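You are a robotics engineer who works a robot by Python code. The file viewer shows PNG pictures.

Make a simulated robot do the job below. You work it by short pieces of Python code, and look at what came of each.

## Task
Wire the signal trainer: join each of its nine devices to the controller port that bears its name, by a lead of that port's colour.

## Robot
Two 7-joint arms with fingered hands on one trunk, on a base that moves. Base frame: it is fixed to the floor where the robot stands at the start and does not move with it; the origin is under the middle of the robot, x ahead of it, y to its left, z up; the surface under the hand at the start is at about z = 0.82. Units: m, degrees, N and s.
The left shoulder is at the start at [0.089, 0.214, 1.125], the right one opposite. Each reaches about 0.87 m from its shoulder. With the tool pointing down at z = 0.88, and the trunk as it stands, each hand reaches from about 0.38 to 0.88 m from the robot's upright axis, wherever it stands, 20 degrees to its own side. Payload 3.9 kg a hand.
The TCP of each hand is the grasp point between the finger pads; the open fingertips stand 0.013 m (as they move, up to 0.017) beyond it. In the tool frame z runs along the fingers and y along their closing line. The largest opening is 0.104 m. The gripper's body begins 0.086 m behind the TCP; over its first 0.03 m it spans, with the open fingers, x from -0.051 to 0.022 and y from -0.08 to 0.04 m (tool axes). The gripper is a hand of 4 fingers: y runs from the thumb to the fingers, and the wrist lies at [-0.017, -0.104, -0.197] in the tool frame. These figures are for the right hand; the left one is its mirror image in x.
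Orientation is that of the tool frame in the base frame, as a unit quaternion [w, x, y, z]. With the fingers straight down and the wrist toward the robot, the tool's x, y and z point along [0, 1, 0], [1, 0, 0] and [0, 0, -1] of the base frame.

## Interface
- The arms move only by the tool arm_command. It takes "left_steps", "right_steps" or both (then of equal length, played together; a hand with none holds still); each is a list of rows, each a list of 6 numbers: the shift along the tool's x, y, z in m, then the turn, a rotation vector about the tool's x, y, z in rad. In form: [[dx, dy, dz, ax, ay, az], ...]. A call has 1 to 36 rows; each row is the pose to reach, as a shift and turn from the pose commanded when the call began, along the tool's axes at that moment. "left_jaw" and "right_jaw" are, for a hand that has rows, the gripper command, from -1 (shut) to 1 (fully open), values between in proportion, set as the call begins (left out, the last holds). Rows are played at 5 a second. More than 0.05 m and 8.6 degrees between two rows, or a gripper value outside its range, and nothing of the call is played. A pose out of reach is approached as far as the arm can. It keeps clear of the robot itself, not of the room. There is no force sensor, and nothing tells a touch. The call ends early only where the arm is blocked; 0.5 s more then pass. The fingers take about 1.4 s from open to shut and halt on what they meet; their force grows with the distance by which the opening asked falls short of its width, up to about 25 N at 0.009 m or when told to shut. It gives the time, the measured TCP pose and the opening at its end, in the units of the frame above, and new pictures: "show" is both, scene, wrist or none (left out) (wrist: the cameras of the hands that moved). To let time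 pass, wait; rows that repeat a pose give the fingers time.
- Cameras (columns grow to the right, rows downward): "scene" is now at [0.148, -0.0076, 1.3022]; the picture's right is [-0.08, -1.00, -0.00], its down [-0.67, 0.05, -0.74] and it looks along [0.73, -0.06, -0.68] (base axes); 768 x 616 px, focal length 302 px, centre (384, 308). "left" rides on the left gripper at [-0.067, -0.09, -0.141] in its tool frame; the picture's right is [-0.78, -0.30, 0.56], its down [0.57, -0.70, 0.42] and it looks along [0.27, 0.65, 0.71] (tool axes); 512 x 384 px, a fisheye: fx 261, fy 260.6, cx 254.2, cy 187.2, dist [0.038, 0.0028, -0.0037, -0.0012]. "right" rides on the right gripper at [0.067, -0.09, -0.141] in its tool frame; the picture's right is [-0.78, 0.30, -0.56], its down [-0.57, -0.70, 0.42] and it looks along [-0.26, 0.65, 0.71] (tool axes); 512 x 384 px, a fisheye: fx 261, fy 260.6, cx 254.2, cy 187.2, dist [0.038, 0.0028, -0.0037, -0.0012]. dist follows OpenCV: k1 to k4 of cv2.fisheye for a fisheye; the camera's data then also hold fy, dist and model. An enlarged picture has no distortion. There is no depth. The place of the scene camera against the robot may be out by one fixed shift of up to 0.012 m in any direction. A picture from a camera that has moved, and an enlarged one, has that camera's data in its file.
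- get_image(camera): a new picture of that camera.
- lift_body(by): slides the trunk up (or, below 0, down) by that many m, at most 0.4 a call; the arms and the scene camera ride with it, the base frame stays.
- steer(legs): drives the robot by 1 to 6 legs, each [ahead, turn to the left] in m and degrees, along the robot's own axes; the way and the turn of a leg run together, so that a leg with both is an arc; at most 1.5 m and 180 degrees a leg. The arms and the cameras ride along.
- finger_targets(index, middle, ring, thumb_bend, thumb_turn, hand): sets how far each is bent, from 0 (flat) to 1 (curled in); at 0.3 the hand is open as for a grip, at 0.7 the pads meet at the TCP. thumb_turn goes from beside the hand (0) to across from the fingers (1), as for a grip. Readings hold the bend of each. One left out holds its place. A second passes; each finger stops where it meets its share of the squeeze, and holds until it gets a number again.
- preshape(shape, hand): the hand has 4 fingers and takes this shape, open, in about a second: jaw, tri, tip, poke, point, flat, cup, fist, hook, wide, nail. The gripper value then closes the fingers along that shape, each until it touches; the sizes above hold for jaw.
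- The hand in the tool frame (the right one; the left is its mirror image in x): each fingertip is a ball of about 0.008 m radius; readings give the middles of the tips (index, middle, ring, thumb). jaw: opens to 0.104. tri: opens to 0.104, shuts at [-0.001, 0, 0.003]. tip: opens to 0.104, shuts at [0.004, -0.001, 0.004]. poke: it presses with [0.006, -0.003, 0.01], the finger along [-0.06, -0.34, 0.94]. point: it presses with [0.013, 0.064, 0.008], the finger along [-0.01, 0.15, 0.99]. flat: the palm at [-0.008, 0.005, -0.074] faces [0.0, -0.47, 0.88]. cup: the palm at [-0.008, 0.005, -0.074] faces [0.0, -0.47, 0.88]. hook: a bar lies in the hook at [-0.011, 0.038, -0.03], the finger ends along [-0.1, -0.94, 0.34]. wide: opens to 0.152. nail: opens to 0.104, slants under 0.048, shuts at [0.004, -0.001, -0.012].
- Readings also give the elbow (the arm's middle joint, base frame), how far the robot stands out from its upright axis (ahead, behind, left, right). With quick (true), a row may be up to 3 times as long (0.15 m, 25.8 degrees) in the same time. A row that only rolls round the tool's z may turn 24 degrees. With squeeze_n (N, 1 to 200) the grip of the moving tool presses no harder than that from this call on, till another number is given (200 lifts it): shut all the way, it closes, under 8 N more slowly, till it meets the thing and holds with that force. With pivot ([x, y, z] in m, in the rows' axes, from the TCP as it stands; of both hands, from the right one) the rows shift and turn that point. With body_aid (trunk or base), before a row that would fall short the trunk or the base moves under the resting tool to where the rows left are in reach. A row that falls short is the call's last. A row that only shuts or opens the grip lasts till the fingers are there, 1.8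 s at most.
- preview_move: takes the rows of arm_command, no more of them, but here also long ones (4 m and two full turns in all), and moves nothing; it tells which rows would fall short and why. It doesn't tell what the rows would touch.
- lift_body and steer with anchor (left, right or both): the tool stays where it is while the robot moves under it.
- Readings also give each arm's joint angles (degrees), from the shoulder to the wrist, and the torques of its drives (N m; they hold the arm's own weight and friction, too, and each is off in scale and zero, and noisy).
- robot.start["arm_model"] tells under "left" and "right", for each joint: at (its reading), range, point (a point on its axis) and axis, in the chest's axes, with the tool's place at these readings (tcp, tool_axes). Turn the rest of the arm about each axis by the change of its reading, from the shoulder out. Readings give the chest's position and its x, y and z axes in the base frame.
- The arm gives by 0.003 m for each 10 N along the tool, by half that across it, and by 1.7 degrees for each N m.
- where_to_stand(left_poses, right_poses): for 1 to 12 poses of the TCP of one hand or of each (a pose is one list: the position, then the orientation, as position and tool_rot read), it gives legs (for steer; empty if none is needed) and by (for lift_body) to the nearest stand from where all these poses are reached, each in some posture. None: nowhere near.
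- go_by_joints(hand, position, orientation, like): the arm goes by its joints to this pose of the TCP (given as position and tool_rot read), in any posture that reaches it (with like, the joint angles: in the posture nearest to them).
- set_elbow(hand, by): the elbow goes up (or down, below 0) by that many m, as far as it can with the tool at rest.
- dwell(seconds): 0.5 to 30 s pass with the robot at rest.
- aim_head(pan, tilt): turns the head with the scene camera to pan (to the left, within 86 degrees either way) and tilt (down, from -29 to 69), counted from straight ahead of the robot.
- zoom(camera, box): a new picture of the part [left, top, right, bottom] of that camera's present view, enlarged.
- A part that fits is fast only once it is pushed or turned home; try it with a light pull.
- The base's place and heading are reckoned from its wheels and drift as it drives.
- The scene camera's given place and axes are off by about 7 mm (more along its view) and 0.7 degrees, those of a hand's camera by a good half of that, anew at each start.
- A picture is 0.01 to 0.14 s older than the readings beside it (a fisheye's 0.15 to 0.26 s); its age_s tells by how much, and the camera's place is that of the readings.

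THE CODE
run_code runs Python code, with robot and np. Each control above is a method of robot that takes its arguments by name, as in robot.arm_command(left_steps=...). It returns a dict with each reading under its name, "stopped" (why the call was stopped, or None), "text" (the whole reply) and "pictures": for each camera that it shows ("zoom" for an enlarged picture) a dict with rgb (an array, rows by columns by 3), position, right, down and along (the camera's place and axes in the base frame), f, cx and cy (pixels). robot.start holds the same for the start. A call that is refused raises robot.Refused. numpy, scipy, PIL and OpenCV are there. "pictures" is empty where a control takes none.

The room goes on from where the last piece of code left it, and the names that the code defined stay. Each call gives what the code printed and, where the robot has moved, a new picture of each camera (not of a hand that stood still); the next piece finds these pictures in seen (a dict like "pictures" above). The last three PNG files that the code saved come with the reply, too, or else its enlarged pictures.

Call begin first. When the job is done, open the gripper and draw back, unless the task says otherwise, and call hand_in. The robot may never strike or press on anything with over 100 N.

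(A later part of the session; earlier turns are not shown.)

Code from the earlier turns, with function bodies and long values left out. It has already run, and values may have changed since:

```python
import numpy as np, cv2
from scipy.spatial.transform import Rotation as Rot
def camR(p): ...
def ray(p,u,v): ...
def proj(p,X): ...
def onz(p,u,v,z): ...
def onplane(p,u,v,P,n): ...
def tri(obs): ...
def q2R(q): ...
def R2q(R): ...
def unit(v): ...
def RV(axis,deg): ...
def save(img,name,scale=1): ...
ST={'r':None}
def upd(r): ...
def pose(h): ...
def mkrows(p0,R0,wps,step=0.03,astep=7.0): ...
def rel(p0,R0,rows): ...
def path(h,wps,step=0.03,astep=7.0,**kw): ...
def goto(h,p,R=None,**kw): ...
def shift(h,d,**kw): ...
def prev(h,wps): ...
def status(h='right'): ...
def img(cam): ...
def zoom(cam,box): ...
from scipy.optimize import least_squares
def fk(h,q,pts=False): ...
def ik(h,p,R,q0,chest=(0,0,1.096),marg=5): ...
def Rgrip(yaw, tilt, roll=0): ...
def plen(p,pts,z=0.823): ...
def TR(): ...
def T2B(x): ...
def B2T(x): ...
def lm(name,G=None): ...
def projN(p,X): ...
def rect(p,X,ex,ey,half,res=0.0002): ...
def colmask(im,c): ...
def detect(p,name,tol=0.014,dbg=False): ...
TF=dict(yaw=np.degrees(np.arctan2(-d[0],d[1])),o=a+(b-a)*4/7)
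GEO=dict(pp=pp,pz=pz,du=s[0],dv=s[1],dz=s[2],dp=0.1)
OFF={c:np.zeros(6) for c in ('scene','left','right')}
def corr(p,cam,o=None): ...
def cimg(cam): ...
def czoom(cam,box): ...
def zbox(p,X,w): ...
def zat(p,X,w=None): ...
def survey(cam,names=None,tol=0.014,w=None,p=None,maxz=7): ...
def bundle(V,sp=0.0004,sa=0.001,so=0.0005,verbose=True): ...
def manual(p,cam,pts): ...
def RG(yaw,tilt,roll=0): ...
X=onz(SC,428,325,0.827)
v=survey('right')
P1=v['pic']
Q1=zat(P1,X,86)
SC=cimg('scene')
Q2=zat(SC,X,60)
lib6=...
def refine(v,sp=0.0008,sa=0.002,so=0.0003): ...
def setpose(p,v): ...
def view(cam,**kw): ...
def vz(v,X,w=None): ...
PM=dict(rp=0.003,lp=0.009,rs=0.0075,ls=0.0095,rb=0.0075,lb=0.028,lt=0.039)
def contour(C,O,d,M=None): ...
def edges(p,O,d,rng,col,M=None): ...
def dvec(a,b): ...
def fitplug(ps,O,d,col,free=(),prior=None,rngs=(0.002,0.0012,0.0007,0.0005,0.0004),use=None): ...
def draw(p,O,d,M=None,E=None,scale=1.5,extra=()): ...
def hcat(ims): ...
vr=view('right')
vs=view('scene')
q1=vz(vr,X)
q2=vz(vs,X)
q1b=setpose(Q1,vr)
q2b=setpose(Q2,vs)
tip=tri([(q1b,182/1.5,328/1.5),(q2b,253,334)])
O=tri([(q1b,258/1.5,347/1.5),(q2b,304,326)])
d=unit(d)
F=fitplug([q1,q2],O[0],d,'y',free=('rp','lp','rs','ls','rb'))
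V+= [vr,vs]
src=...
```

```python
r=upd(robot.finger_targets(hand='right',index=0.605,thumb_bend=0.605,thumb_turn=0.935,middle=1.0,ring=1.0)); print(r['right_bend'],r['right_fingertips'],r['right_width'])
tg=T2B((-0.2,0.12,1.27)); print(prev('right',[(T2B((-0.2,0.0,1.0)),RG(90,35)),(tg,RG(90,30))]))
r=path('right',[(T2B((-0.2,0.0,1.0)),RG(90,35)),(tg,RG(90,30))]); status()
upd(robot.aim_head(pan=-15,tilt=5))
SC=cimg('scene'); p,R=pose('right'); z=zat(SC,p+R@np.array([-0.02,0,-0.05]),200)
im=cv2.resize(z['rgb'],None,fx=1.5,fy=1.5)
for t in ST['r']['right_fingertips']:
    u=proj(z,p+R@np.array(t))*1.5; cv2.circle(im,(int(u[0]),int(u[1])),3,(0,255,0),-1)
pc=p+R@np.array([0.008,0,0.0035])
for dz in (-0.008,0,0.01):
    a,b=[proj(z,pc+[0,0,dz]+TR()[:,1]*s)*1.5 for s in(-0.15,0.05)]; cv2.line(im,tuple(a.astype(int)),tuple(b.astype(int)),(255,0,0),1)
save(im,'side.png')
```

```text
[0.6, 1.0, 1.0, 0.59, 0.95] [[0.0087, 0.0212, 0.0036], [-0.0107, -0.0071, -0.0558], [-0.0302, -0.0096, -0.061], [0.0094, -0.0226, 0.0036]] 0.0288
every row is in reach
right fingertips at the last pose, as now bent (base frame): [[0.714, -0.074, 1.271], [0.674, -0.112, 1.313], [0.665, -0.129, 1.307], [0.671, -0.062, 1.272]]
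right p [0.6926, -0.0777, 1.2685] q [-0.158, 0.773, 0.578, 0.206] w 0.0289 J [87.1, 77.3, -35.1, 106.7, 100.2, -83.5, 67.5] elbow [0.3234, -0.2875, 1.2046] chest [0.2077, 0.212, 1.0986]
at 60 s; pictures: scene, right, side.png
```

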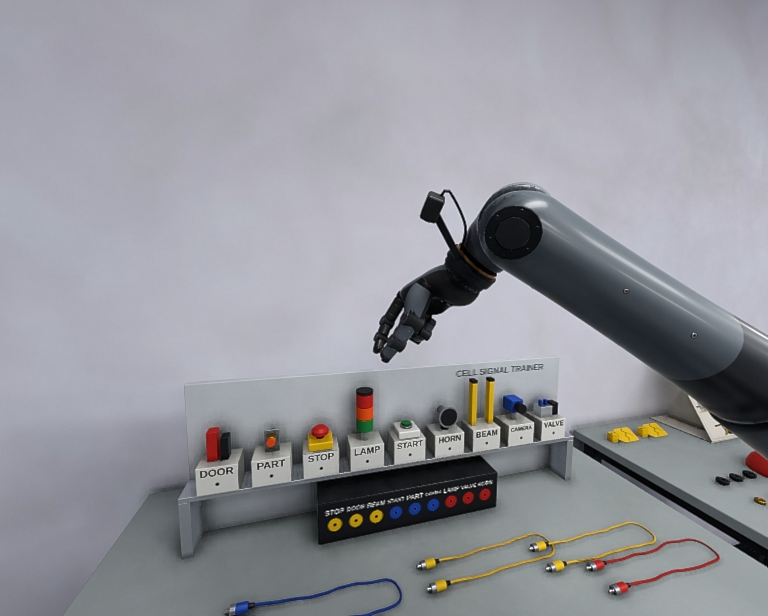

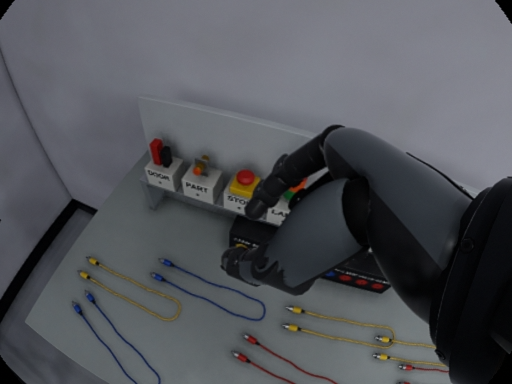

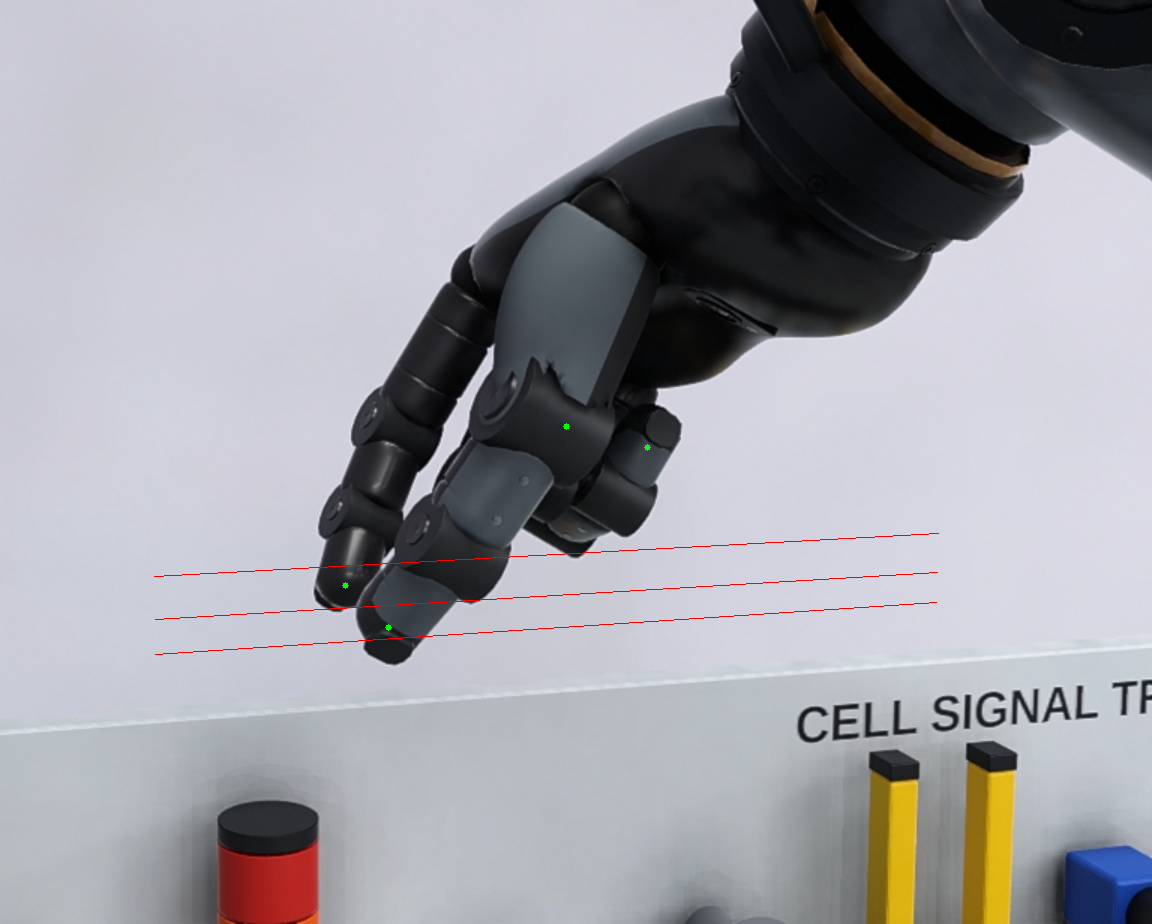

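```python
r=goto('right',T2B((-0.16,-0.02,0.92)),RG(90,33)); status()
upd(robot.aim_head(pan=-15,tilt=42))
def chestR(): return np.array(ST['r']['chest axes']).T if False else RV([0,0,1],ST['r']['robot x, y, heading'][2])
def ikb(h,p,R,q0=None,marg=5):
    C=chestR(); c=np.array(ST['r']['chest position']); q0=np.array(ST['r'][h+'_joint angles']) if q0 is None else q0
    q,e,ea,el=ik(h,C.T@(p-c),C.T@R,q0,chest=(0,0,0),marg=marg); return q,e,ea,c+C@el
LC=dict(p=np.array([-0.067,-0.09,-0.141]),R=camR(dict(right=[-0.78,-0.30,0.56],down=[0.57,-0.70,0.42],along=[0.27,0.65,0.71])))
def obs_pose(cam,tgt,roll,px=(345,115)):
    dc=unit([np.tan((px[0]-254)/261),np.tan((px[1]-187)/261),1]); dt=LC['R']@dc; w=unit(tgt-cam)
    R=Rot.align_vectors([w,[0,0,-1]],[dt,[0,0,1]],weights=[1e4,1])[0].as_matrix(); R=RV(w,roll)@R
    return cam-R@LC['p'],R
for roll in (-40,-20,0,20,40):
    p,R=obs_pose(T2B((-0.18,0.58,1.02)),T2B((0,0.15,0.89)),roll); q,e,ea,el=ikb('left',p,R)
    print(roll,B2T(p),'wrist',B2T(p+R@[0.017,-0.104,-0.197]),q.round(),round(e,3),round(ea,1),B2T(el))
```

```text
right p [0.6877, -0.223, 0.9222] q [-0.167, 0.766, 0.578, 0.228] w 0.0289 J [39.6, 96.1, -45.4, 116.1, 99.9, -31.7, 39.5] elbow [0.2101, -0.314, 1.1424] chest [0.208, 0.2119, 1.0984]
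-40 [-0.0989  0.4817  0.8926] wrist [-0.1434  0.6729  0.9993] [  28.   54.  -13.   87.  -90.   59. -167.] 0.067 20.4 [-0.5235  0.6986  0.9626]
-20 [-0.0707  0.4882  0.91  ] wrist [-0.1322  0.6699  1.0245] [  45.   75.  -47.   97.  -90.   27. -167.] 0.077 26.4 [-0.5188  0.736   1.0712]
0 [-0.0489  0.4896  0.9357] wrist [-0.1296  0.6629  1.0512] [ 105.   63. -130.   63. -150.  -51.  -93.] 0.0 0.0 [-0.4328  0.6448  1.2147]
20 [-0.0361  0.4856  0.9667] wrist [-0.136   0.6527  1.0762] [ 108.   66. -128.   67. -150.  -47. -112.] 0.0 0.0 [-0.4455  0.6528  1.228 ]
40 [-0.0338  0.4767  0.9991] wrist [-0.1504  0.6405  1.0965] [ 110.   71. -124.   73. -151.  -44. -131.] 0.0 0.0 [-0.4641  0.6673  1.2369]
at 65 s; pictures: scene, right
```

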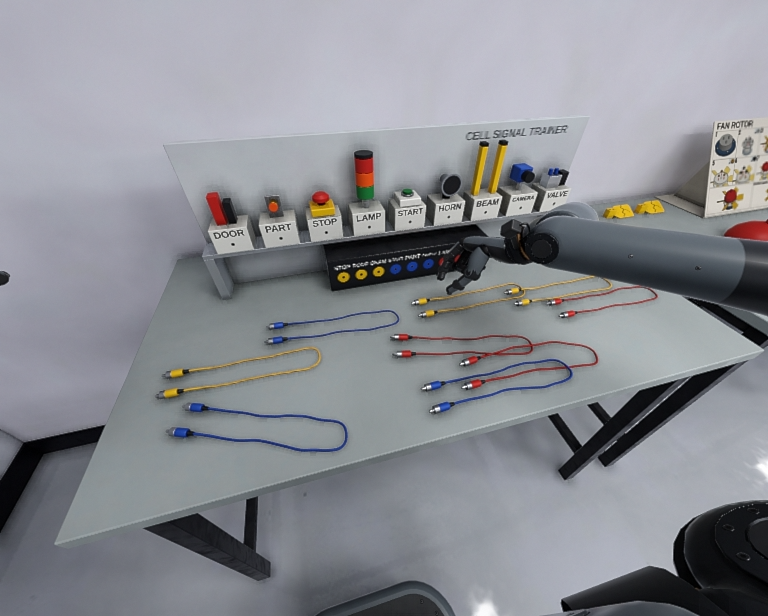

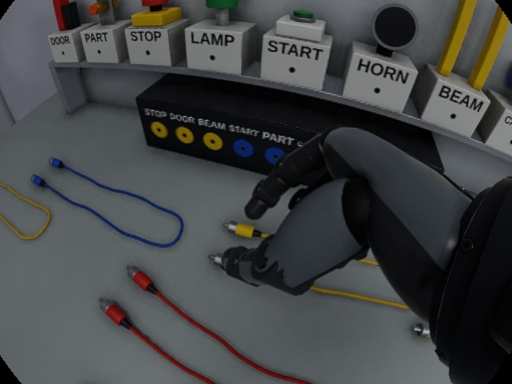

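```python
upd(robot.preshape(shape='fist',hand='left'))
for roll in (-20,0,20):
  p,R=obs_pose(T2B((-0.24,0.58,1.03)),T2B((0,0.15,0.89)),roll)
  print(roll,B2T(p),'wrist',B2T(p+R@[0.017,-0.104,-0.197]))
  for q0 in ([83,125,-55,122,-70,72,-156],[60,70,-50,90,110,-40,20],[60,70,-50,90,0,30,100],[60,70,-50,90,-110,-40,-100],[60,70,-50,90,-70,40,150]):
    q,e,ea,el=ikb('left',p,R,np.array(q0,float)); print('   ',q.round(),round(e,3),round(ea,1),B2T(el))
pL,RL=obs_pose(T2B((-0.24,0.58,1.03)),T2B((0,0.15,0.89)),0)
print(prev('left',[(pL,RL)])); print(B2T(pose('left')[0]))
```

```text
-20 [-0.1214  0.5016  0.9193] wrist [-0.2026  0.6747  1.0348]
    [  29.   78.  -30.  103.  -90.   31. -167.] 0.063 20.8 [-0.5598  0.7521  1.0569]
    [ 27.  69. -18.  98. 114. -48. -17.] 0.0 0.0 [-0.5492  0.7382  1.018 ]
    [ 58.  85. -79.  88.  -4.  36. 111.] 0.0 0.0 [-0.5324  0.7449  1.1191]
    [ 111.   76. -134.   83. -154.  -41.  -76.] 0.0 0.0 [-0.4853  0.688   1.2328]
    [ 55.  85. -76.  88.  -6.  36. 112.] 0.0 0.0 [-0.5334  0.7456  1.1135]
0 [-0.0998  0.5053  0.945 ] wrist [-0.1992  0.6679  1.0615]
    [ 114.   77. -133.   84. -154.  -38.  -93.] 0.0 0.0 [-0.4928  0.689   1.2418]
    [ 27.  66. -14.  99. 108. -48. -31.] 0.0 0.0 [-0.5422  0.7317  1.0084]
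    [ 55.  84. -71.  88.  -9.  34.  97.] 0.0 0.0 [-0.5333  0.7455  1.1141]
    [ 114.   77. -133.   84. -154.  -38.  -93.] 0.0 0.0 [-0.4928  0.689   1.2418]
    [ 49.  83. -62.  86. -16.  35. 102.] 0.0 0.0 [-0.5346  0.746   1.0986]
20 [-0.0865  0.5026  0.9759] wrist [-0.2043  0.657   1.0865]
    [ 117.   80. -131.   87. -155.  -35. -111.] 0.0 0.0 [-0.5067  0.695   1.2484]
    [ 31.  71. -18. 102. 112. -41. -48.] 0.0 0.0 [-0.5432  0.7412  1.0373]
    [ 50.  84. -61.  90. -13.  32.  83.] 0.0 0.0 [-0.538   0.7476  1.1087]
    [ 117.   80. -131.   87. -155.  -35. -111.] 0.0 0.0 [-0.5067  0.695   1.2484]
    [ 37.  76. -38.  85. -36.  38.  97.] 0.0 0.0 [-0.5369  0.7428  1.0577]
left hand would fall short: row 1, 2 (row 1: joint 7 at its end (1 is at the shoulder); short by 0.057 m and 11.0 degrees; another posture of the arm reaches the last pose; with body_aid the robot looks for a place from which the rows are in reach)
left fingertips at the last pose, as now bent (base frame): [[0.878, 0.293, 0.99], [0.894, 0.302, 0.986], [0.91, 0.313, 0.984], [0.878, 0.251, 0.972]]
[-0.3228  0.5583  1.1209]
at 66 s; pictures: scene, left
```

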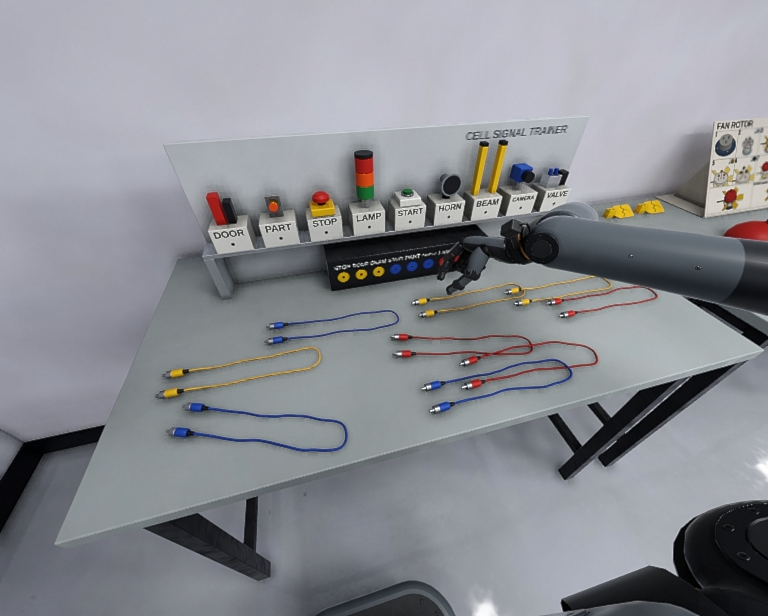

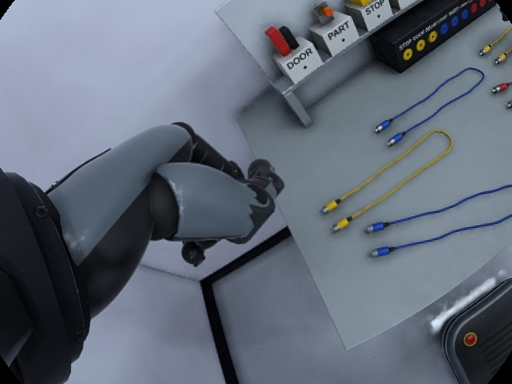

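```python
p1=T2B((-0.30,0.55,1.11)); q,e,ea,el=ikb('left',p1,RL,np.array([40,90,-30,120,110,-48,-31.])); print(q,e,ea)
r=upd(robot.go_by_joints(hand='left',position=list(map(float,p1)),orientation=R2q(RL),like=[float(x) for x in q])); status('left')
r=goto('left',pL,RL); status('left'); robot.dwell(seconds=0.5)
vl=view('left',tol=0.012); print(len(vl['obs']),vl['e']*1000,vl['rms']); V.append(vl); save(vl['pic']['rgb'],'l.png')
```

```text
[115.7065 133.9787 -95.8471 128.4401 149.9915 -50.9059 -35.6406] 1.8033504293207922e-05 0.002391277927347543
left p [0.7148, 0.3642, 1.1108] q [0.262, 0.939, 0.222, 0.0] w 0.0 J [112.4, 133.4, -92.4, 128.2, 151.7, -50.5, -36.0] elbow [0.3423, 0.6765, 1.1656] chest [0.2093, 0.212, 1.0947]
left p [0.8922, 0.2681, 0.9448] q [0.264, 0.939, 0.219, -0.002] w 0.0 J [68.7, 87.1, -71.6, 94.9, 157.2, -32.0, -59.1] elbow [0.5461, 0.6122, 1.1536] chest [0.2081, 0.2118, 1.0983]
17 [ 0.1957  1.0657 -0.6908 -1.7474  1.547   2.0172] 0.0675296729823932
at 76 s; pictures: scene, left, l.png
```

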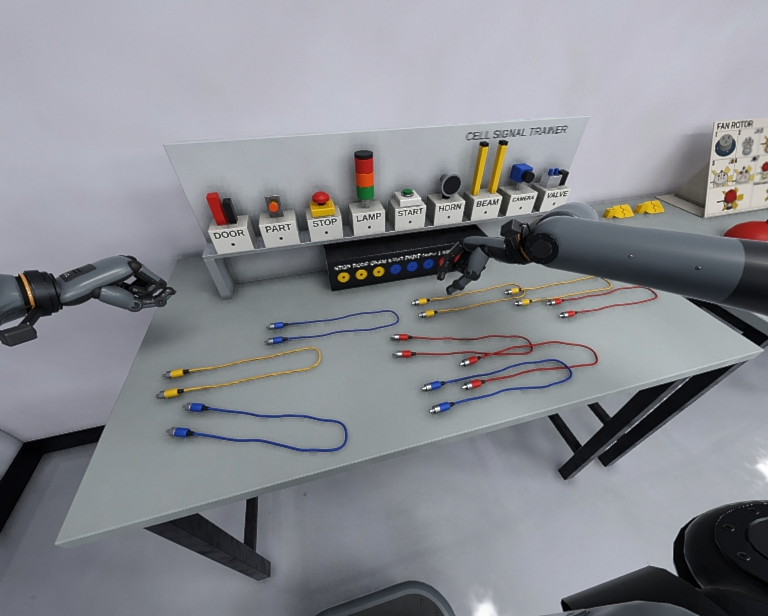

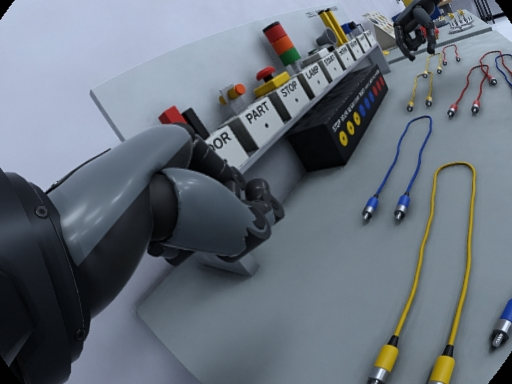

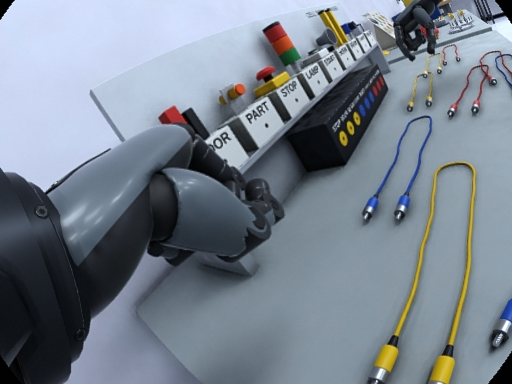

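```python
lib7=r'''
PC=np.array([0.0082,-0.0004,0.0037]); TILT=33; SG=0.020
def mk_tc():
    Rs=[];ps=[]
    for v in V:
        if v['cam']=='right' and v.get('tool') is not None:
            P,R=v['raw']; o=OFF['right']; P=P+R@o[:3]; R=R@Rot.from_rotvec(o[3:]).as_matrix(); p,Rt=v['tool']; Rs.append(Rt.T@R); ps.append(Rt.T@(P-p))
    return np.mean(ps,0),Rot.from_matrix(Rs).mean().as_matrix()
def vtool(v):
    R=v['R']@RTC.T; return v['P']-R@PTC,R
def relmove(cur,wps,step=0.03,astep=7,**kw):
    rows=mkrows(cur[0],cur[1],wps,step,astep); assert len(rows)<=36
    return upd(robot.arm_command(right_steps=rel(cur[0],cur[1],rows),**kw))
def zplug(): return GEO['pz']-0.0331
def tprior(O,d): return [(O[2]-zplug())/0.0002,d[2]/0.01]
def plug_from(p,tip,boot):
    a=onz(p,*tip,zplug()); b=onz(p,*boot,zplug()); d=unit(a-b); return (a+b)/2+d*0.015,d
def gpose(O,d,h=0.0,back=0.0,tilt=None):
    yaw=np.degrees(np.arctan2(d[1],d[0])); R=Rgrip(yaw,tilt or TILT); X=O-d*(SG+back); X[2]=zplug()+0.0015+h
    return X-R@PC,R
def yawT(d):
    t=TR().T@d; return round(float(np.degrees(np.arctan2(t[1],t[0]))),1),round(float(np.degrees(np.arcsin(t[2]))),1)
def rest(): upd(robot.dwell(seconds=0.5))
def tips(): 
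    t=np.array(ST['r']['right_fingertips']); return t[0],t[3]
'''
open('lib7.py','w').write(lib7); exec(lib7)
bundle(V,sp=0.0006,sa=0.001,so=0.0003,verbose=False); print(TF,GEO,OFF)
PTC,RTC=mk_tc(); print(PTC,RTC)
vs=view('scene'); O,d=plug_from(vs['pic'],(412,303),(431,300)); z=vz(vs,O); F=fitplug([z],O,d,'y',prior=tprior,rngs=(0.004,0.003,0.002,0.001,0.0006)); O,d=F['O'],F['d']; print(B2T(O),yawT(d),F['inl'],F['n'])
a=draw(z,O,d,scale=1)
goto('right',*gpose(O,d,0.03,0.025)); rest(); status()
vr=view('right'); print(vr['e']*1000,vr['rms'],len(vr['obs']))
z=vz(vr,O-d*0.01); F=fitplug([z],O,d,'y',prior=tprior); O,d=F['O'],F['d']; print(B2T(O),yawT(d),F['inl'],F['n'])
tp=vtool(vr); save(hcat([a,draw(z,O,d,extra=[tp[0]+tp[1]@t for t in tips()])]),'fit.png')
```

```text
{'yaw': np.float64(-16.14063273265615), 'o': array([ 0.8486, -0.2459,  0.    ])} {'pp': np.float64(0.044), 'pz': np.float64(0.8590575976927883), 'du': np.float64(0.035), 'dv': np.float64(1.1631022653791328e-23), 'dz': np.float64(0.9640575976927883), 'dp': np.float64(0.1)} {'scene': array([ 0.0045,  0.0075,  0.0021, -0.0056, -0.0096, -0.0043]), 'left': array([ 0.0005,  0.0031, -0.0031,  0.0016,  0.0017, -0.0053]), 'right': array([-0.0018,  0.0014, -0.0017,  0.0056, -0.0043, -0.003 ])}
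[ 0.0688 -0.0937 -0.1402] [[-0.7747 -0.5765 -0.2598]
 [ 0.3008 -0.6973  0.6506]
 [-0.5562  0.4259  0.7136]]
[-0.0993  0.0254  0.8259] (91.9, 0.2) 72 84
right p [0.7492, -0.2452, 0.8562] q [-0.178, 0.755, 0.589, 0.225] w 0.0289 J [42.5, 77.3, -48.3, 96.3, 98.6, -36.4, 27.6] elbow [0.2757, -0.3091, 1.0763] chest [0.2086, 0.2118, 1.0983]
[0.1909 0.4361 0.0159 0.1418 0.614  0.5363] 0.17460886544223786 8
[-0.0994  0.0253  0.826 ] (92.1, 0.3) 78 79
at 78 s; pictures: scene, right, fit.png
```

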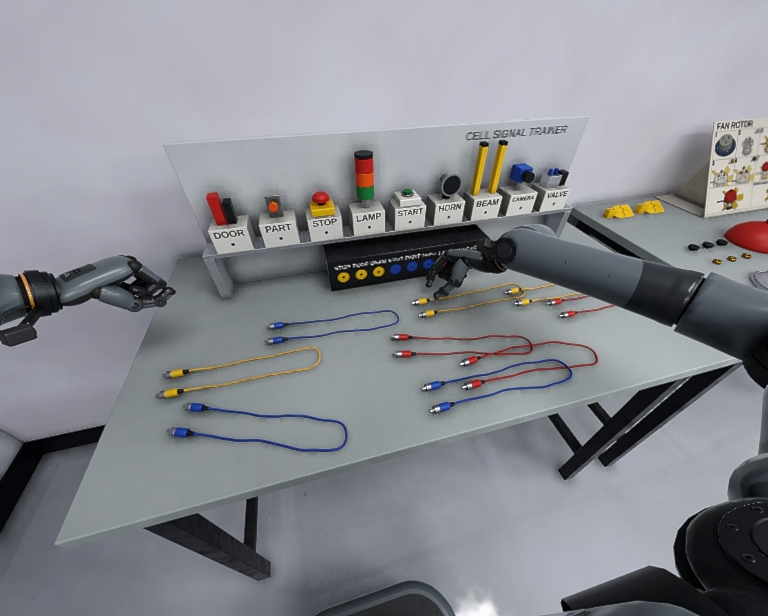

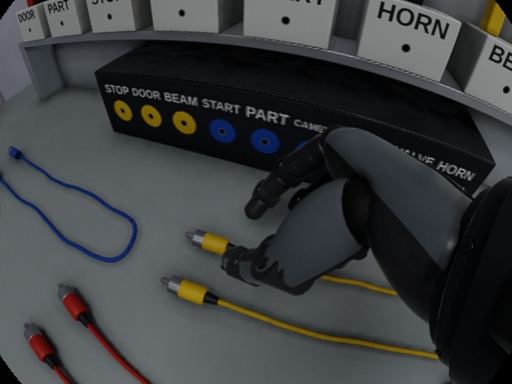

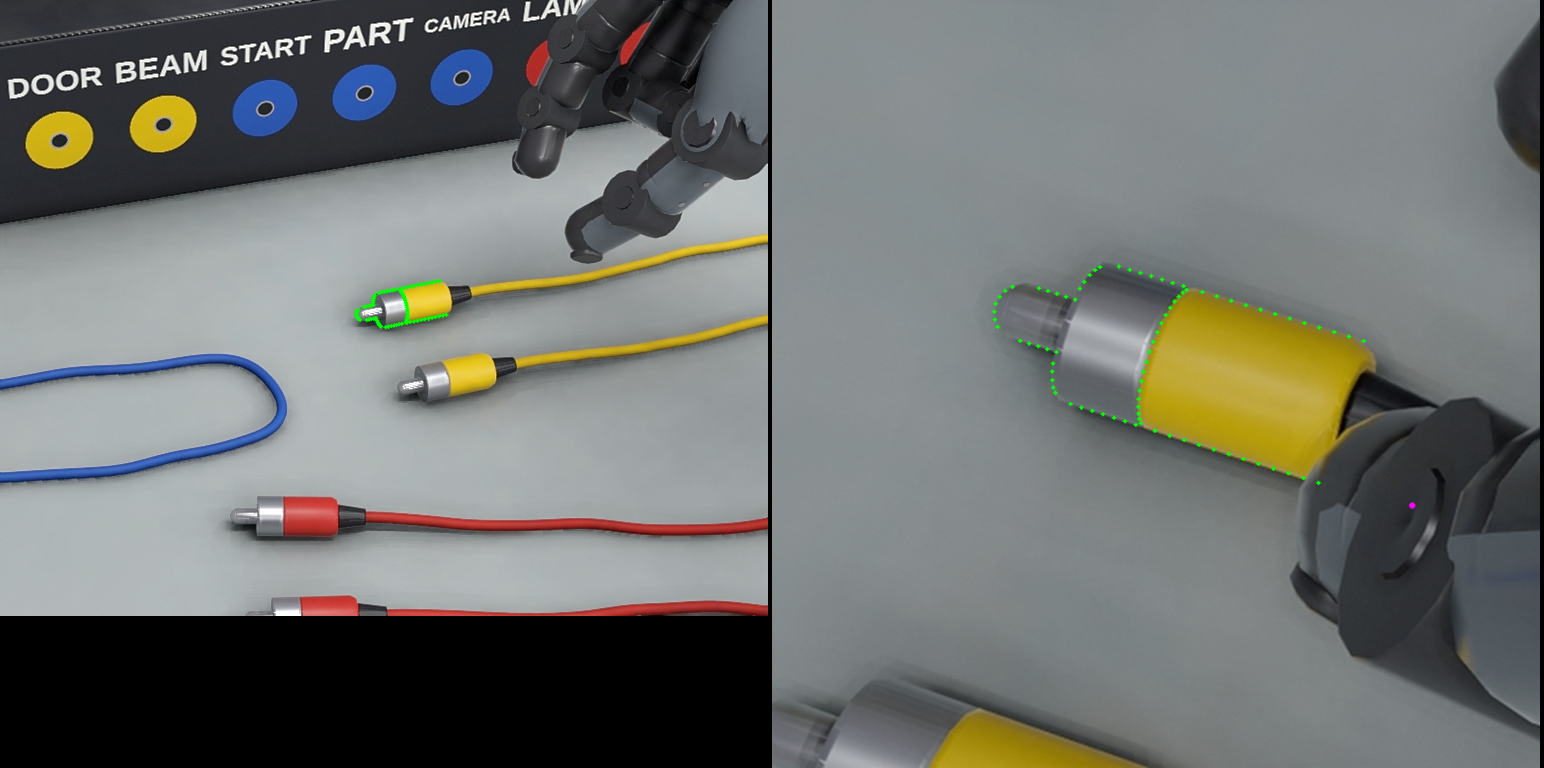

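```python
cur=vtool(vr)
relmove(cur,[gpose(O,d,0.015,0.0),gpose(O,d,0.001)],step=0.008); rest(); status()
vr=view('right'); tp=vtool(vr); print(vr['e']*1000,len(vr['obs']),'pinch',B2T(tp[0]+tp[1]@PC),'want',B2T(O-d*SG))
ex=[tp[0]+tp[1]@t for t in tips()]
vs=view('scene'); vl=view('left')
zs=vz(vs,O-d*0.02); zl=vz(vl,O-d*0.02); zr=vz(vr,O-d*0.012)
def crop(im,u,h,scale): 
    u=u*scale; x=int(np.clip(u[0]-h,0,im.shape[1]-2*h)); y=int(np.clip(u[1]-h,0,im.shape[0]-2*h)); return im[y:y+2*h,x:x+2*h]
save(hcat([crop(draw(zs,O,d,scale=2.5,extra=ex),proj(zs,O-d*0.02),256,2.5),crop(draw(zl,O,d,scale=3,extra=ex),proj(zl,O-d*0.02),256,3),draw(zr,O,d,scale=1,extra=ex)]),'fit.png')
```

```text
right p [0.754, -0.2206, 0.83] q [-0.175, 0.756, 0.589, 0.227] w 0.0286 J [43.3, 75.6, -53.1, 98.0, 92.7, -31.7, 33.0] elbow [0.2813, -0.3093, 1.0627] chest [0.2087, 0.2119, 1.0967]
[ 2.0204  0.9318 -1.4689  0.101   0.2785 -0.336 ] 7 pinch [-0.0986  0.0059  0.8307] want [-0.0987  0.0053  0.8259]
at 80 s; pictures: scene, right, fit.png
```

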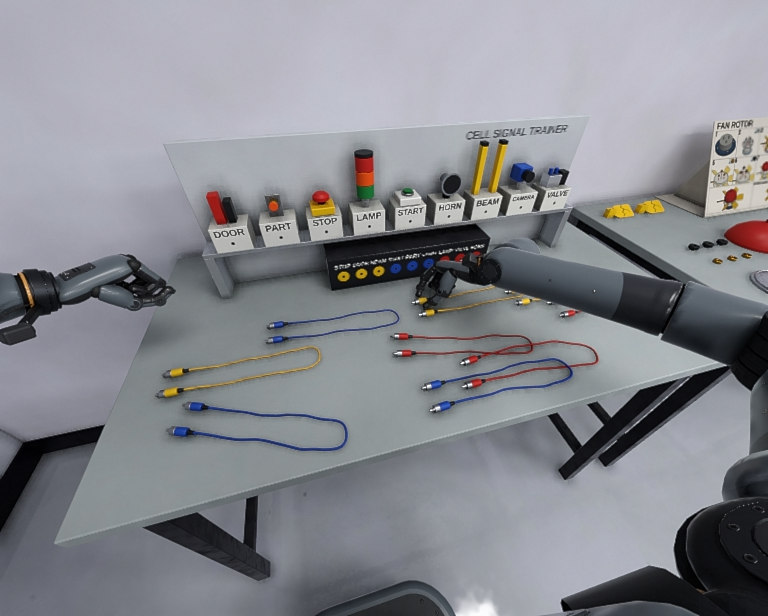

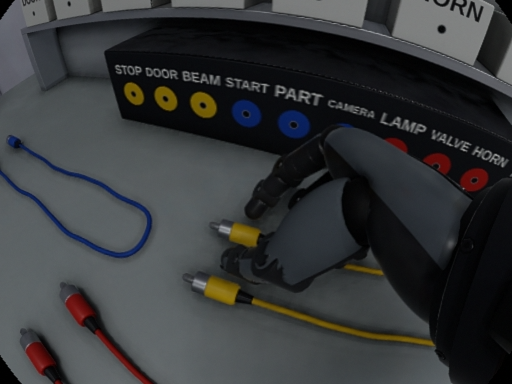

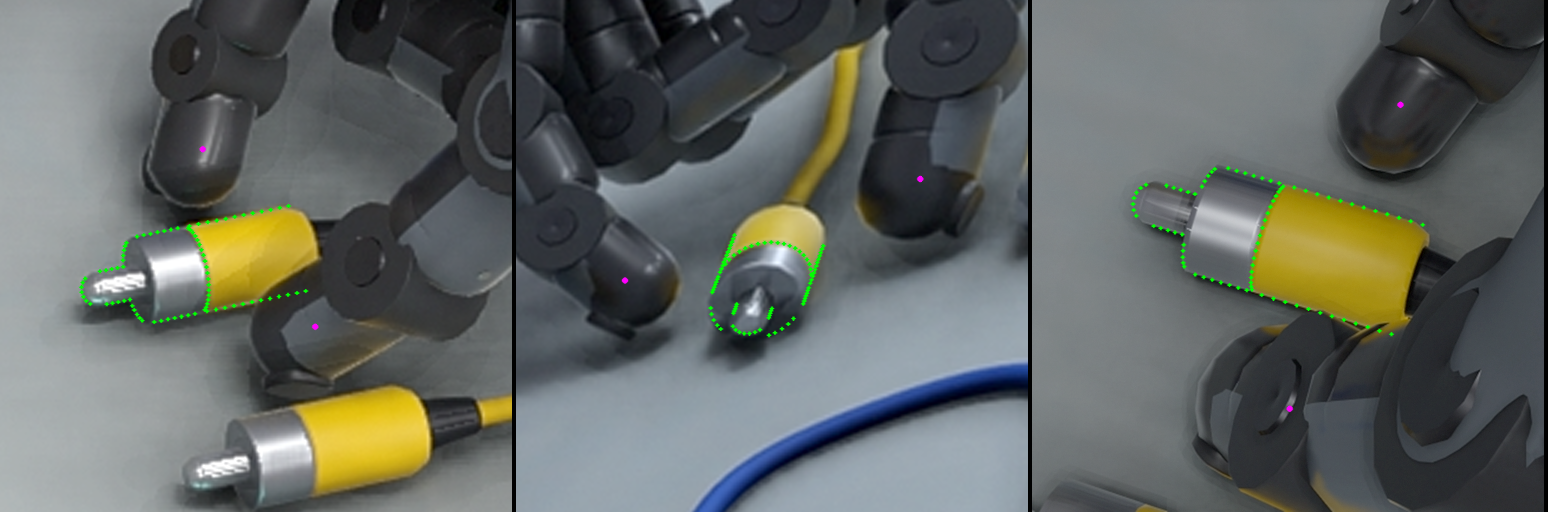

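```python
def dmove(dv,n=1,**kw):
    p,R=pose('right'); v=R.T@np.array(dv,float)
    return upd(robot.arm_command(right_steps=[[float(x) for x in v*(i+1)/n]+[0,0,0] for i in range(n)],**kw))
def rep(tag=''):
    v=view('right'); tp=vtool(v); p,R=pose('right'); r=ST['r']
    print(tag,'pnp',B2T(tp[0]+tp[1]@PC),'read',B2T(p+R@PC),'n',len(v['obs']),'tq',r['right_joint torques'],'chest',r['chest position'][2],tips()); return v
rep('now')
for dz in (0.003,0.002,-0.002,-0.002,-0.002):
    dmove([0,0,dz]); rest(); vr=rep(dz)
```

```text
now pnp [-0.0986  0.0059  0.8307] read [-0.0986  0.0068  0.8314] n 7 tq [10.12, 5.7, 9.29, 0.56, -0.8, 0.11, -0.24] chest 1.0967 (array([0.0087, 0.0212, 0.0036]), array([ 0.0077, -0.0234,  0.0034]))
0.003 pnp [-0.0983  0.0057  0.8302] read [-0.099   0.0059  0.8315] n 6 tq [11.72, 6.4, 12.19, 1.39, -0.6, 0.43, -0.05] chest 1.0967 (array([0.0087, 0.0212, 0.0036]), array([ 0.0109, -0.0231,  0.0051]))
0.002 pnp [-0.0993  0.0062  0.8312] read [-0.0998  0.0071  0.8314] n 6 tq [11.64, 6.04, 12.43, 1.57, -0.6, 0.58, 0.02] chest 1.0967 (array([0.0087, 0.0212, 0.0036]), array([ 0.0114, -0.0243,  0.0056]))
-0.002 pnp [-0.1     0.0066  0.8313] read [-0.1004  0.0075  0.8311] n 6 tq [11.14, 5.79, 10.63, 0.87, -0.63, 0.26, -0.12] chest 1.0967 (array([0.0087, 0.0212, 0.0036]), array([ 0.0087, -0.0233,  0.0044]))
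-0.002 pnp [-0.1003  0.0066  0.8309] read [-0.1003  0.0076  0.8309] n 6 tq [9.93, 5.91, 9.69, 0.86, -0.65, 0.14, -0.18] chest 1.0967 (array([0.0087, 0.0212, 0.0036]), array([ 0.0085, -0.0234,  0.0044]))
-0.002 pnp [-0.0997  0.0071  0.8314] read [-0.0998  0.0077  0.8321] n 6 tq [9.4, 5.57, 8.51, -0.03, -0.73, -0.03, -0.29] chest 1.0967 (array([0.0087, 0.0212, 0.0036]), array([ 0.008 , -0.0229,  0.0035]))
at 86 s; pictures: scene, 255_zoom.png, 256_zoom.png, 257_zoom.png
```

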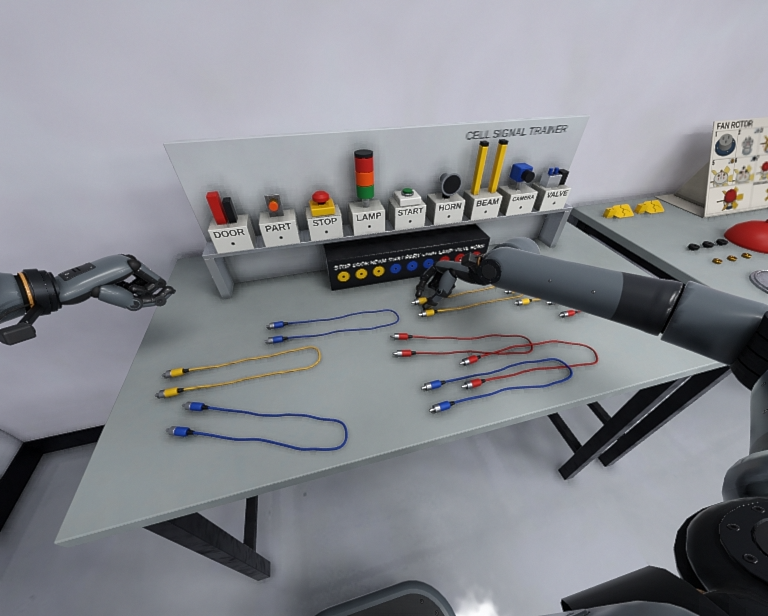

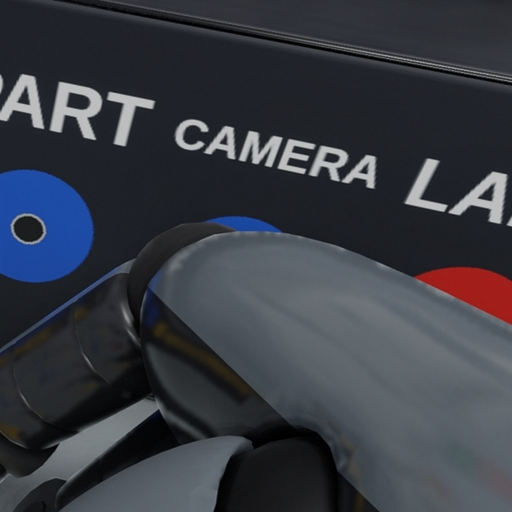

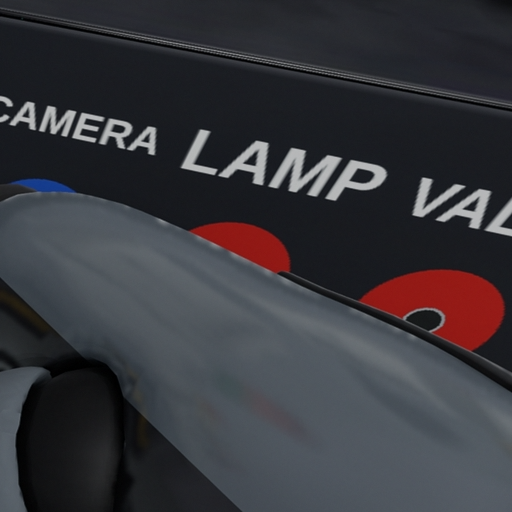

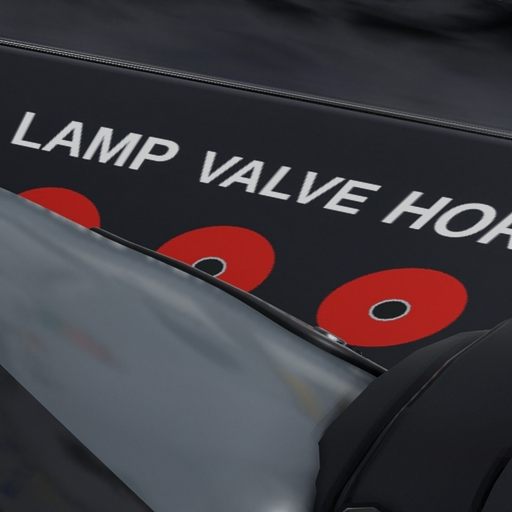

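```python
dmove([0,0,0.003]); rest()
r=upd(robot.finger_targets(hand='right',index=0.73,thumb_bend=0.73,thumb_turn=0.935)); rest(); print(ST['r']['right_bend'],ST['r']['right_width'],tips())
def look3(O,d,c=None,name='fit.png',ov=True):
    vr=view('right'); vs=view('scene'); vl=view('left'); c=O-d*0.015 if c is None else c
    zs=vz(vs,c); zl=vz(vl,c); zr=vz(vr,c); tp=vtool(vr); ex=[tp[0]+tp[1]@t for t in tips()]; o=O if ov else None
    save(hcat([crop(draw(zs,o,d,scale=2.5,extra=ex),proj(zs,c),256,2.5),crop(draw(zl,o,d,scale=3,extra=ex),proj(zl,c),256,3),draw(zr,o,d,scale=1,extra=ex)]),name)
    return vr,vs,vl,zr,zs,zl
vr,vs,vl,zr,zs,zl=look3(O,d,name='closed.png')
F=fitplug([zr,zl,zs],O,d,'y'); print(B2T(F['O']),yawT(F['d']),F['inl'],F['n']); tp=vtool(vr); Ot=tp[1].T@(F['O']-tp[0]); dt=tp[1].T@F['d']; print(Ot,dt)
dmove([0,0,0.04],5); rest(); print(ST['r']['right_bend'],ST['r']['right_width'],tips())
p,R=pose('right')
vr,vs,vl,zr,zs,zl=look3(p+R@Ot,R@dt,name='lifted.png')
```

```text
[0.67, 1.0, 1.0, 0.7, 0.93] 0.0082 (array([0.0081, 0.0124, 0.0045]), array([ 0.0116, -0.0104,  0.0025]))
[-0.0978  0.0255  0.8242] (84.9, -10.0) 87 176
[0.0207 0.0009 0.0201] [0.7249 0.1203 0.6783]
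[0.71, 1.0, 1.0, 0.72, 0.95] 0.0 (array([0.0072, 0.007 , 0.0035]), array([ 0.0094, -0.0032,  0.0012]))
at 91 s; pictures: scene, right, closed.png, lifted.png
```

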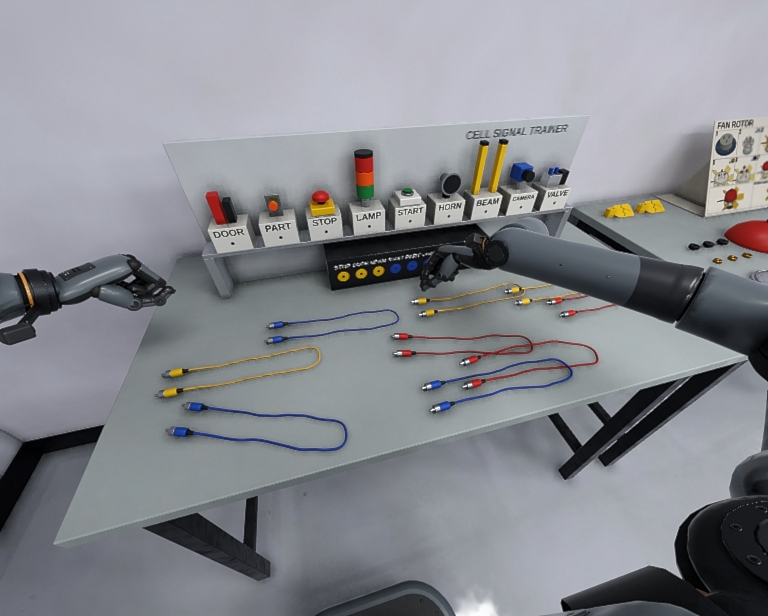

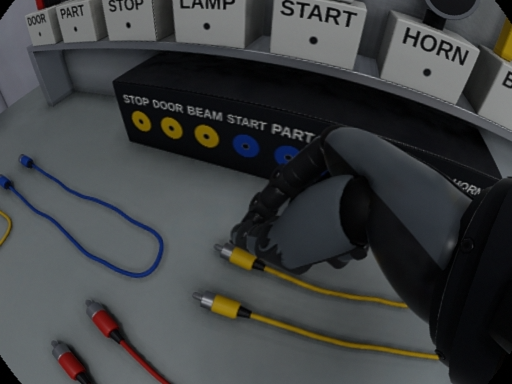

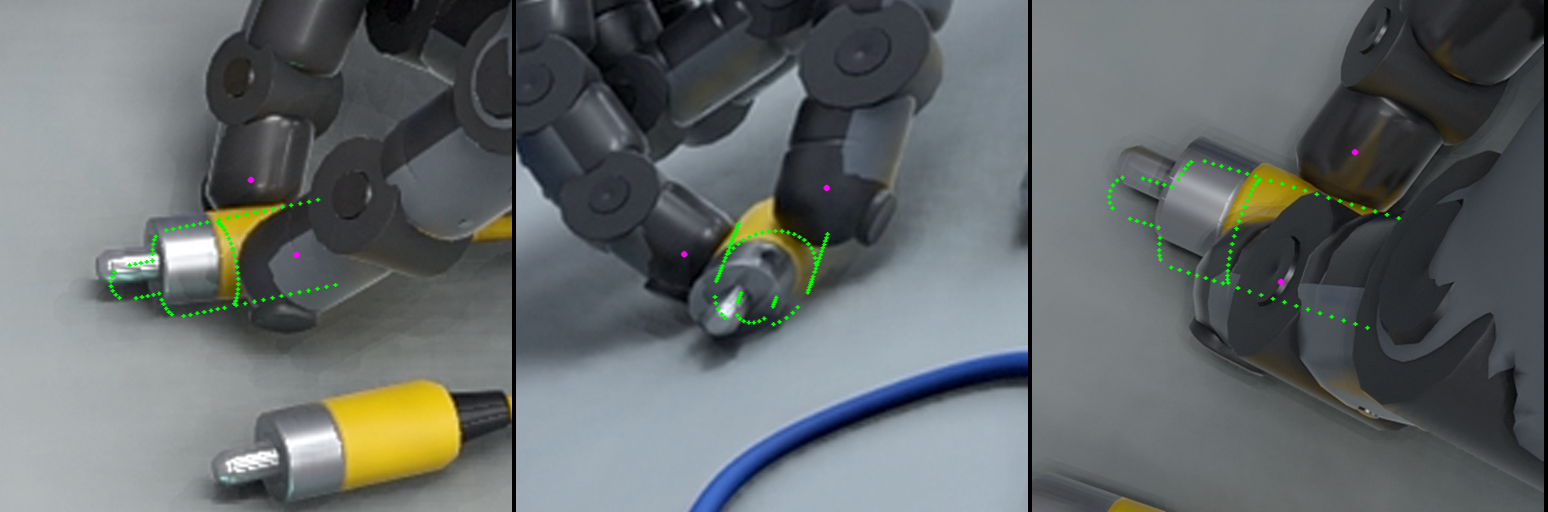

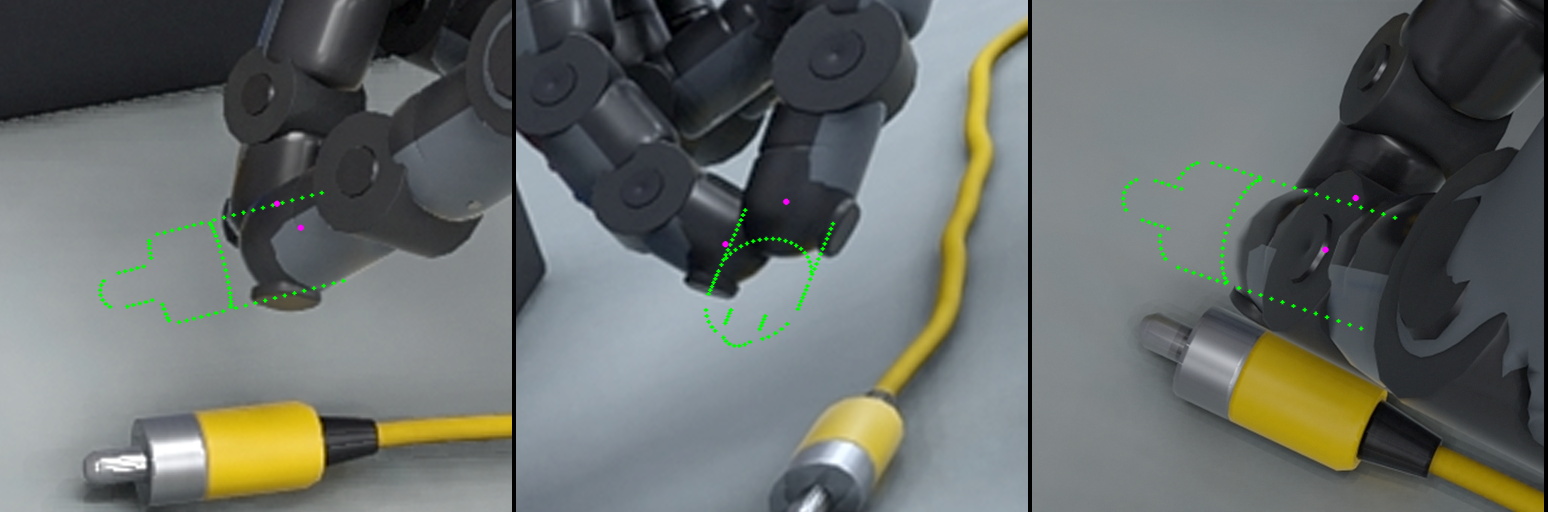

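```python
def jac(h='right'):
    q=np.array(ST['r'][h+'_joint angles']); p,R=fk(h,q); J=np.zeros((6,7)); C=chestR()
    for i in range(7):
        qq=q.copy(); qq[i]+=0.01; p2,R2=fk(h,qq); J[:3,i]=C@(p2-p)/np.radians(0.01); J[3:,i]=C@Rot.from_matrix(R2@R.T).as_rotvec()/np.radians(0.01)
    return J
J=jac(); dtq=np.array([9.4,5.57,8.51,-0.03,-0.73,-0.03,-0.29])-np.array([11.64,6.04,12.43,1.57,-0.6,0.58,0.02]); print('F',np.linalg.lstsq(J[:3].T,dtq,rcond=None)[0], J[2])
rep('now')
for dz in (0.001,0.001,-0.001,-0.001,-0.002):
    dmove([0,0,dz]); rest(); vr=rep(dz)
save(vr['pic']['rgb'],'r.png')
```

```text
F [ 3.9184 -1.8455 -7.5025] [ 0.5489  0.1446  0.5123  0.0398 -0.0059  0.1472  0.0274]
now pnp [-0.0992  0.0061  0.8693] read [-0.0984  0.0064  0.8697] n 4 tq [11.53, 6.11, 12.43, 0.88, -0.54, 0.51, -0.02] chest 1.0967 (array([0.0072, 0.007 , 0.0035]), array([ 0.0094, -0.0032,  0.0012]))
0.001 pnp [-0.0992  0.0061  0.8703] read [-0.0982  0.0065  0.8706] n 4 tq [11.67, 6.56, 12.51, 0.78, -0.57, 0.52, -0.03] chest 1.0964 (array([0.0072, 0.007 , 0.0035]), array([ 0.0094, -0.0032,  0.0012]))
0.001 pnp [-0.0992  0.0059  0.8711] read [-0.0989  0.0066  0.8702] n 4 tq [11.61, 6.33, 12.6, 0.89, -0.5, 0.52, -0.08] chest 1.0964 (array([0.0072, 0.007 , 0.0035]), array([ 0.0094, -0.0032,  0.0012]))
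-0.001 pnp [-0.0988  0.006   0.8697] read [-0.0982  0.0057  0.8694] n 4 tq [11.95, 6.61, 12.36, 0.74, -0.59, 0.51, -0.05] chest 1.0964 (array([0.0072, 0.007 , 0.0035]), array([ 0.0094, -0.0032,  0.0012]))
-0.001 pnp [-0.0988  0.0061  0.8687] read [-0.1     0.0058  0.8687] n 4 tq [12.17, 6.43, 12.45, 0.7, -0.51, 0.51, -0.02] chest 1.0964 (array([0.0072, 0.007 , 0.0035]), array([ 0.0094, -0.0032,  0.0012]))
-0.002 pnp [-0.0985  0.0062  0.8675] read [-0.0983  0.0049  0.8676] n 4 tq [12.14, 6.42, 12.71, 1.0, -0.6, 0.52, -0.07] chest 1.0964 (array([0.0072, 0.007 , 0.0035]), array([ 0.0094, -0.0032,  0.0012]))
at 95 s; pictures: scene, r.png
```

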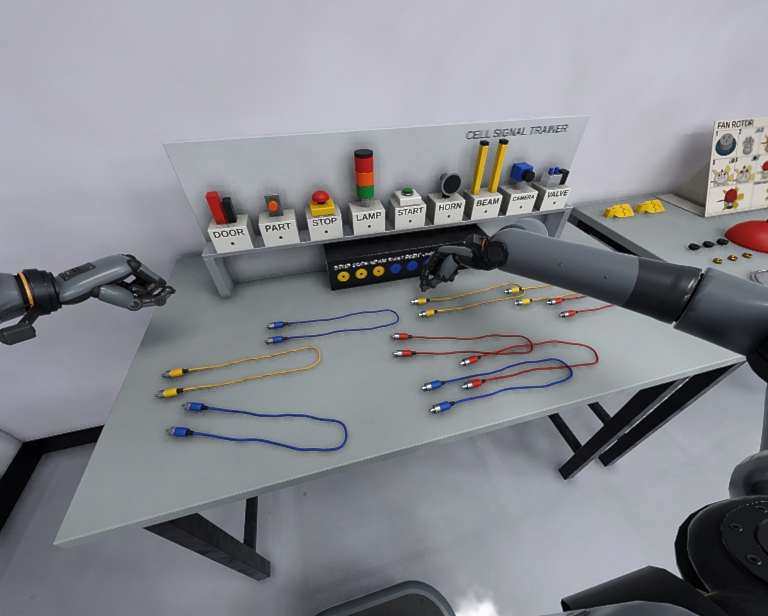

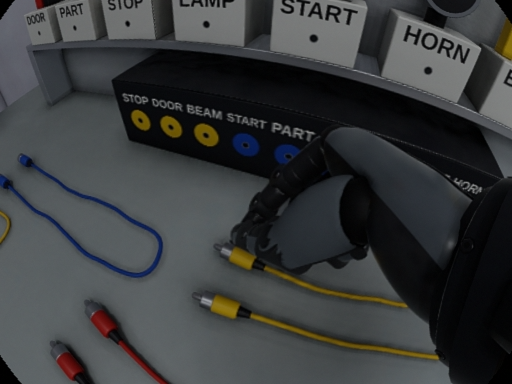

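```python
goto('right',T2B((-0.17,0.1,0.95)),RG(90,20))
lc=cimg('left'); X=T2B((-0.17,0.33,0.97)); w=unit(lc['position']-X); print(yawT(w))
r=goto('right',X,RG(yawT(w)[0],yawT(w)[1])); status()
ims=[]
def shot():
    rest(); p,R=pose('right'); lc=cimg('left'); sc=cimg('scene'); c=p+R@np.array([0,0,-0.015]); ex=[p+R@t for t in tips()]
    zl=zat(lc,c,120); zs=zat(sc,c,128)
    print(ST['r']['right_bend'],ST['r']['right_width'],tips())
    return np.vstack([draw(zl,None,None,scale=1,extra=ex),crop(draw(zs,None,None,scale=1,extra=ex),proj(zs,c),256,1)])
upd(robot.preshape(shape='tip',hand='right')); upd(robot.arm_command(right_steps=[[0]*6],right_jaw=-0.73)); ims.append(shot())
upd(robot.preshape(shape='nail',hand='right')); upd(robot.arm_command(right_steps=[[0]*6],right_jaw=-0.45)); ims.append(shot())
upd(robot.arm_command(right_steps=[[0]*6],right_jaw=-0.73)); ims.append(shot())
save(hcat(ims),'shapes.png')
```

```text
(105.9, 12.3)
right p [0.7762, 0.1162, 0.9695] q [-0.074, 0.704, 0.702, 0.076] w 0.0 J [76.2, 43.9, -64.1, 111.5, 57.5, -70.9, 73.0] elbow [0.4534, -0.2101, 1.0961] chest [0.2081, 0.2109, 1.098]
[0.65, 0.93, 0.95, 0.64, 1.0] 0.0154 (array([0.0073, 0.0143, 0.0043]), array([-0.0005, -0.0158,  0.0034]))
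[0.71, 0.93, 0.95, 0.5, 1.0] 0.0293 (array([ 0.0091,  0.0205, -0.012 ]), array([-0.0005, -0.0232, -0.013 ]))
[0.73, 0.93, 0.95, 0.5, 1.0] 0.0132 (array([ 0.0082,  0.0145, -0.0118]), array([ 0.0009, -0.0164, -0.0141]))
at 108 s; pictures: scene, right, shapes.png
```

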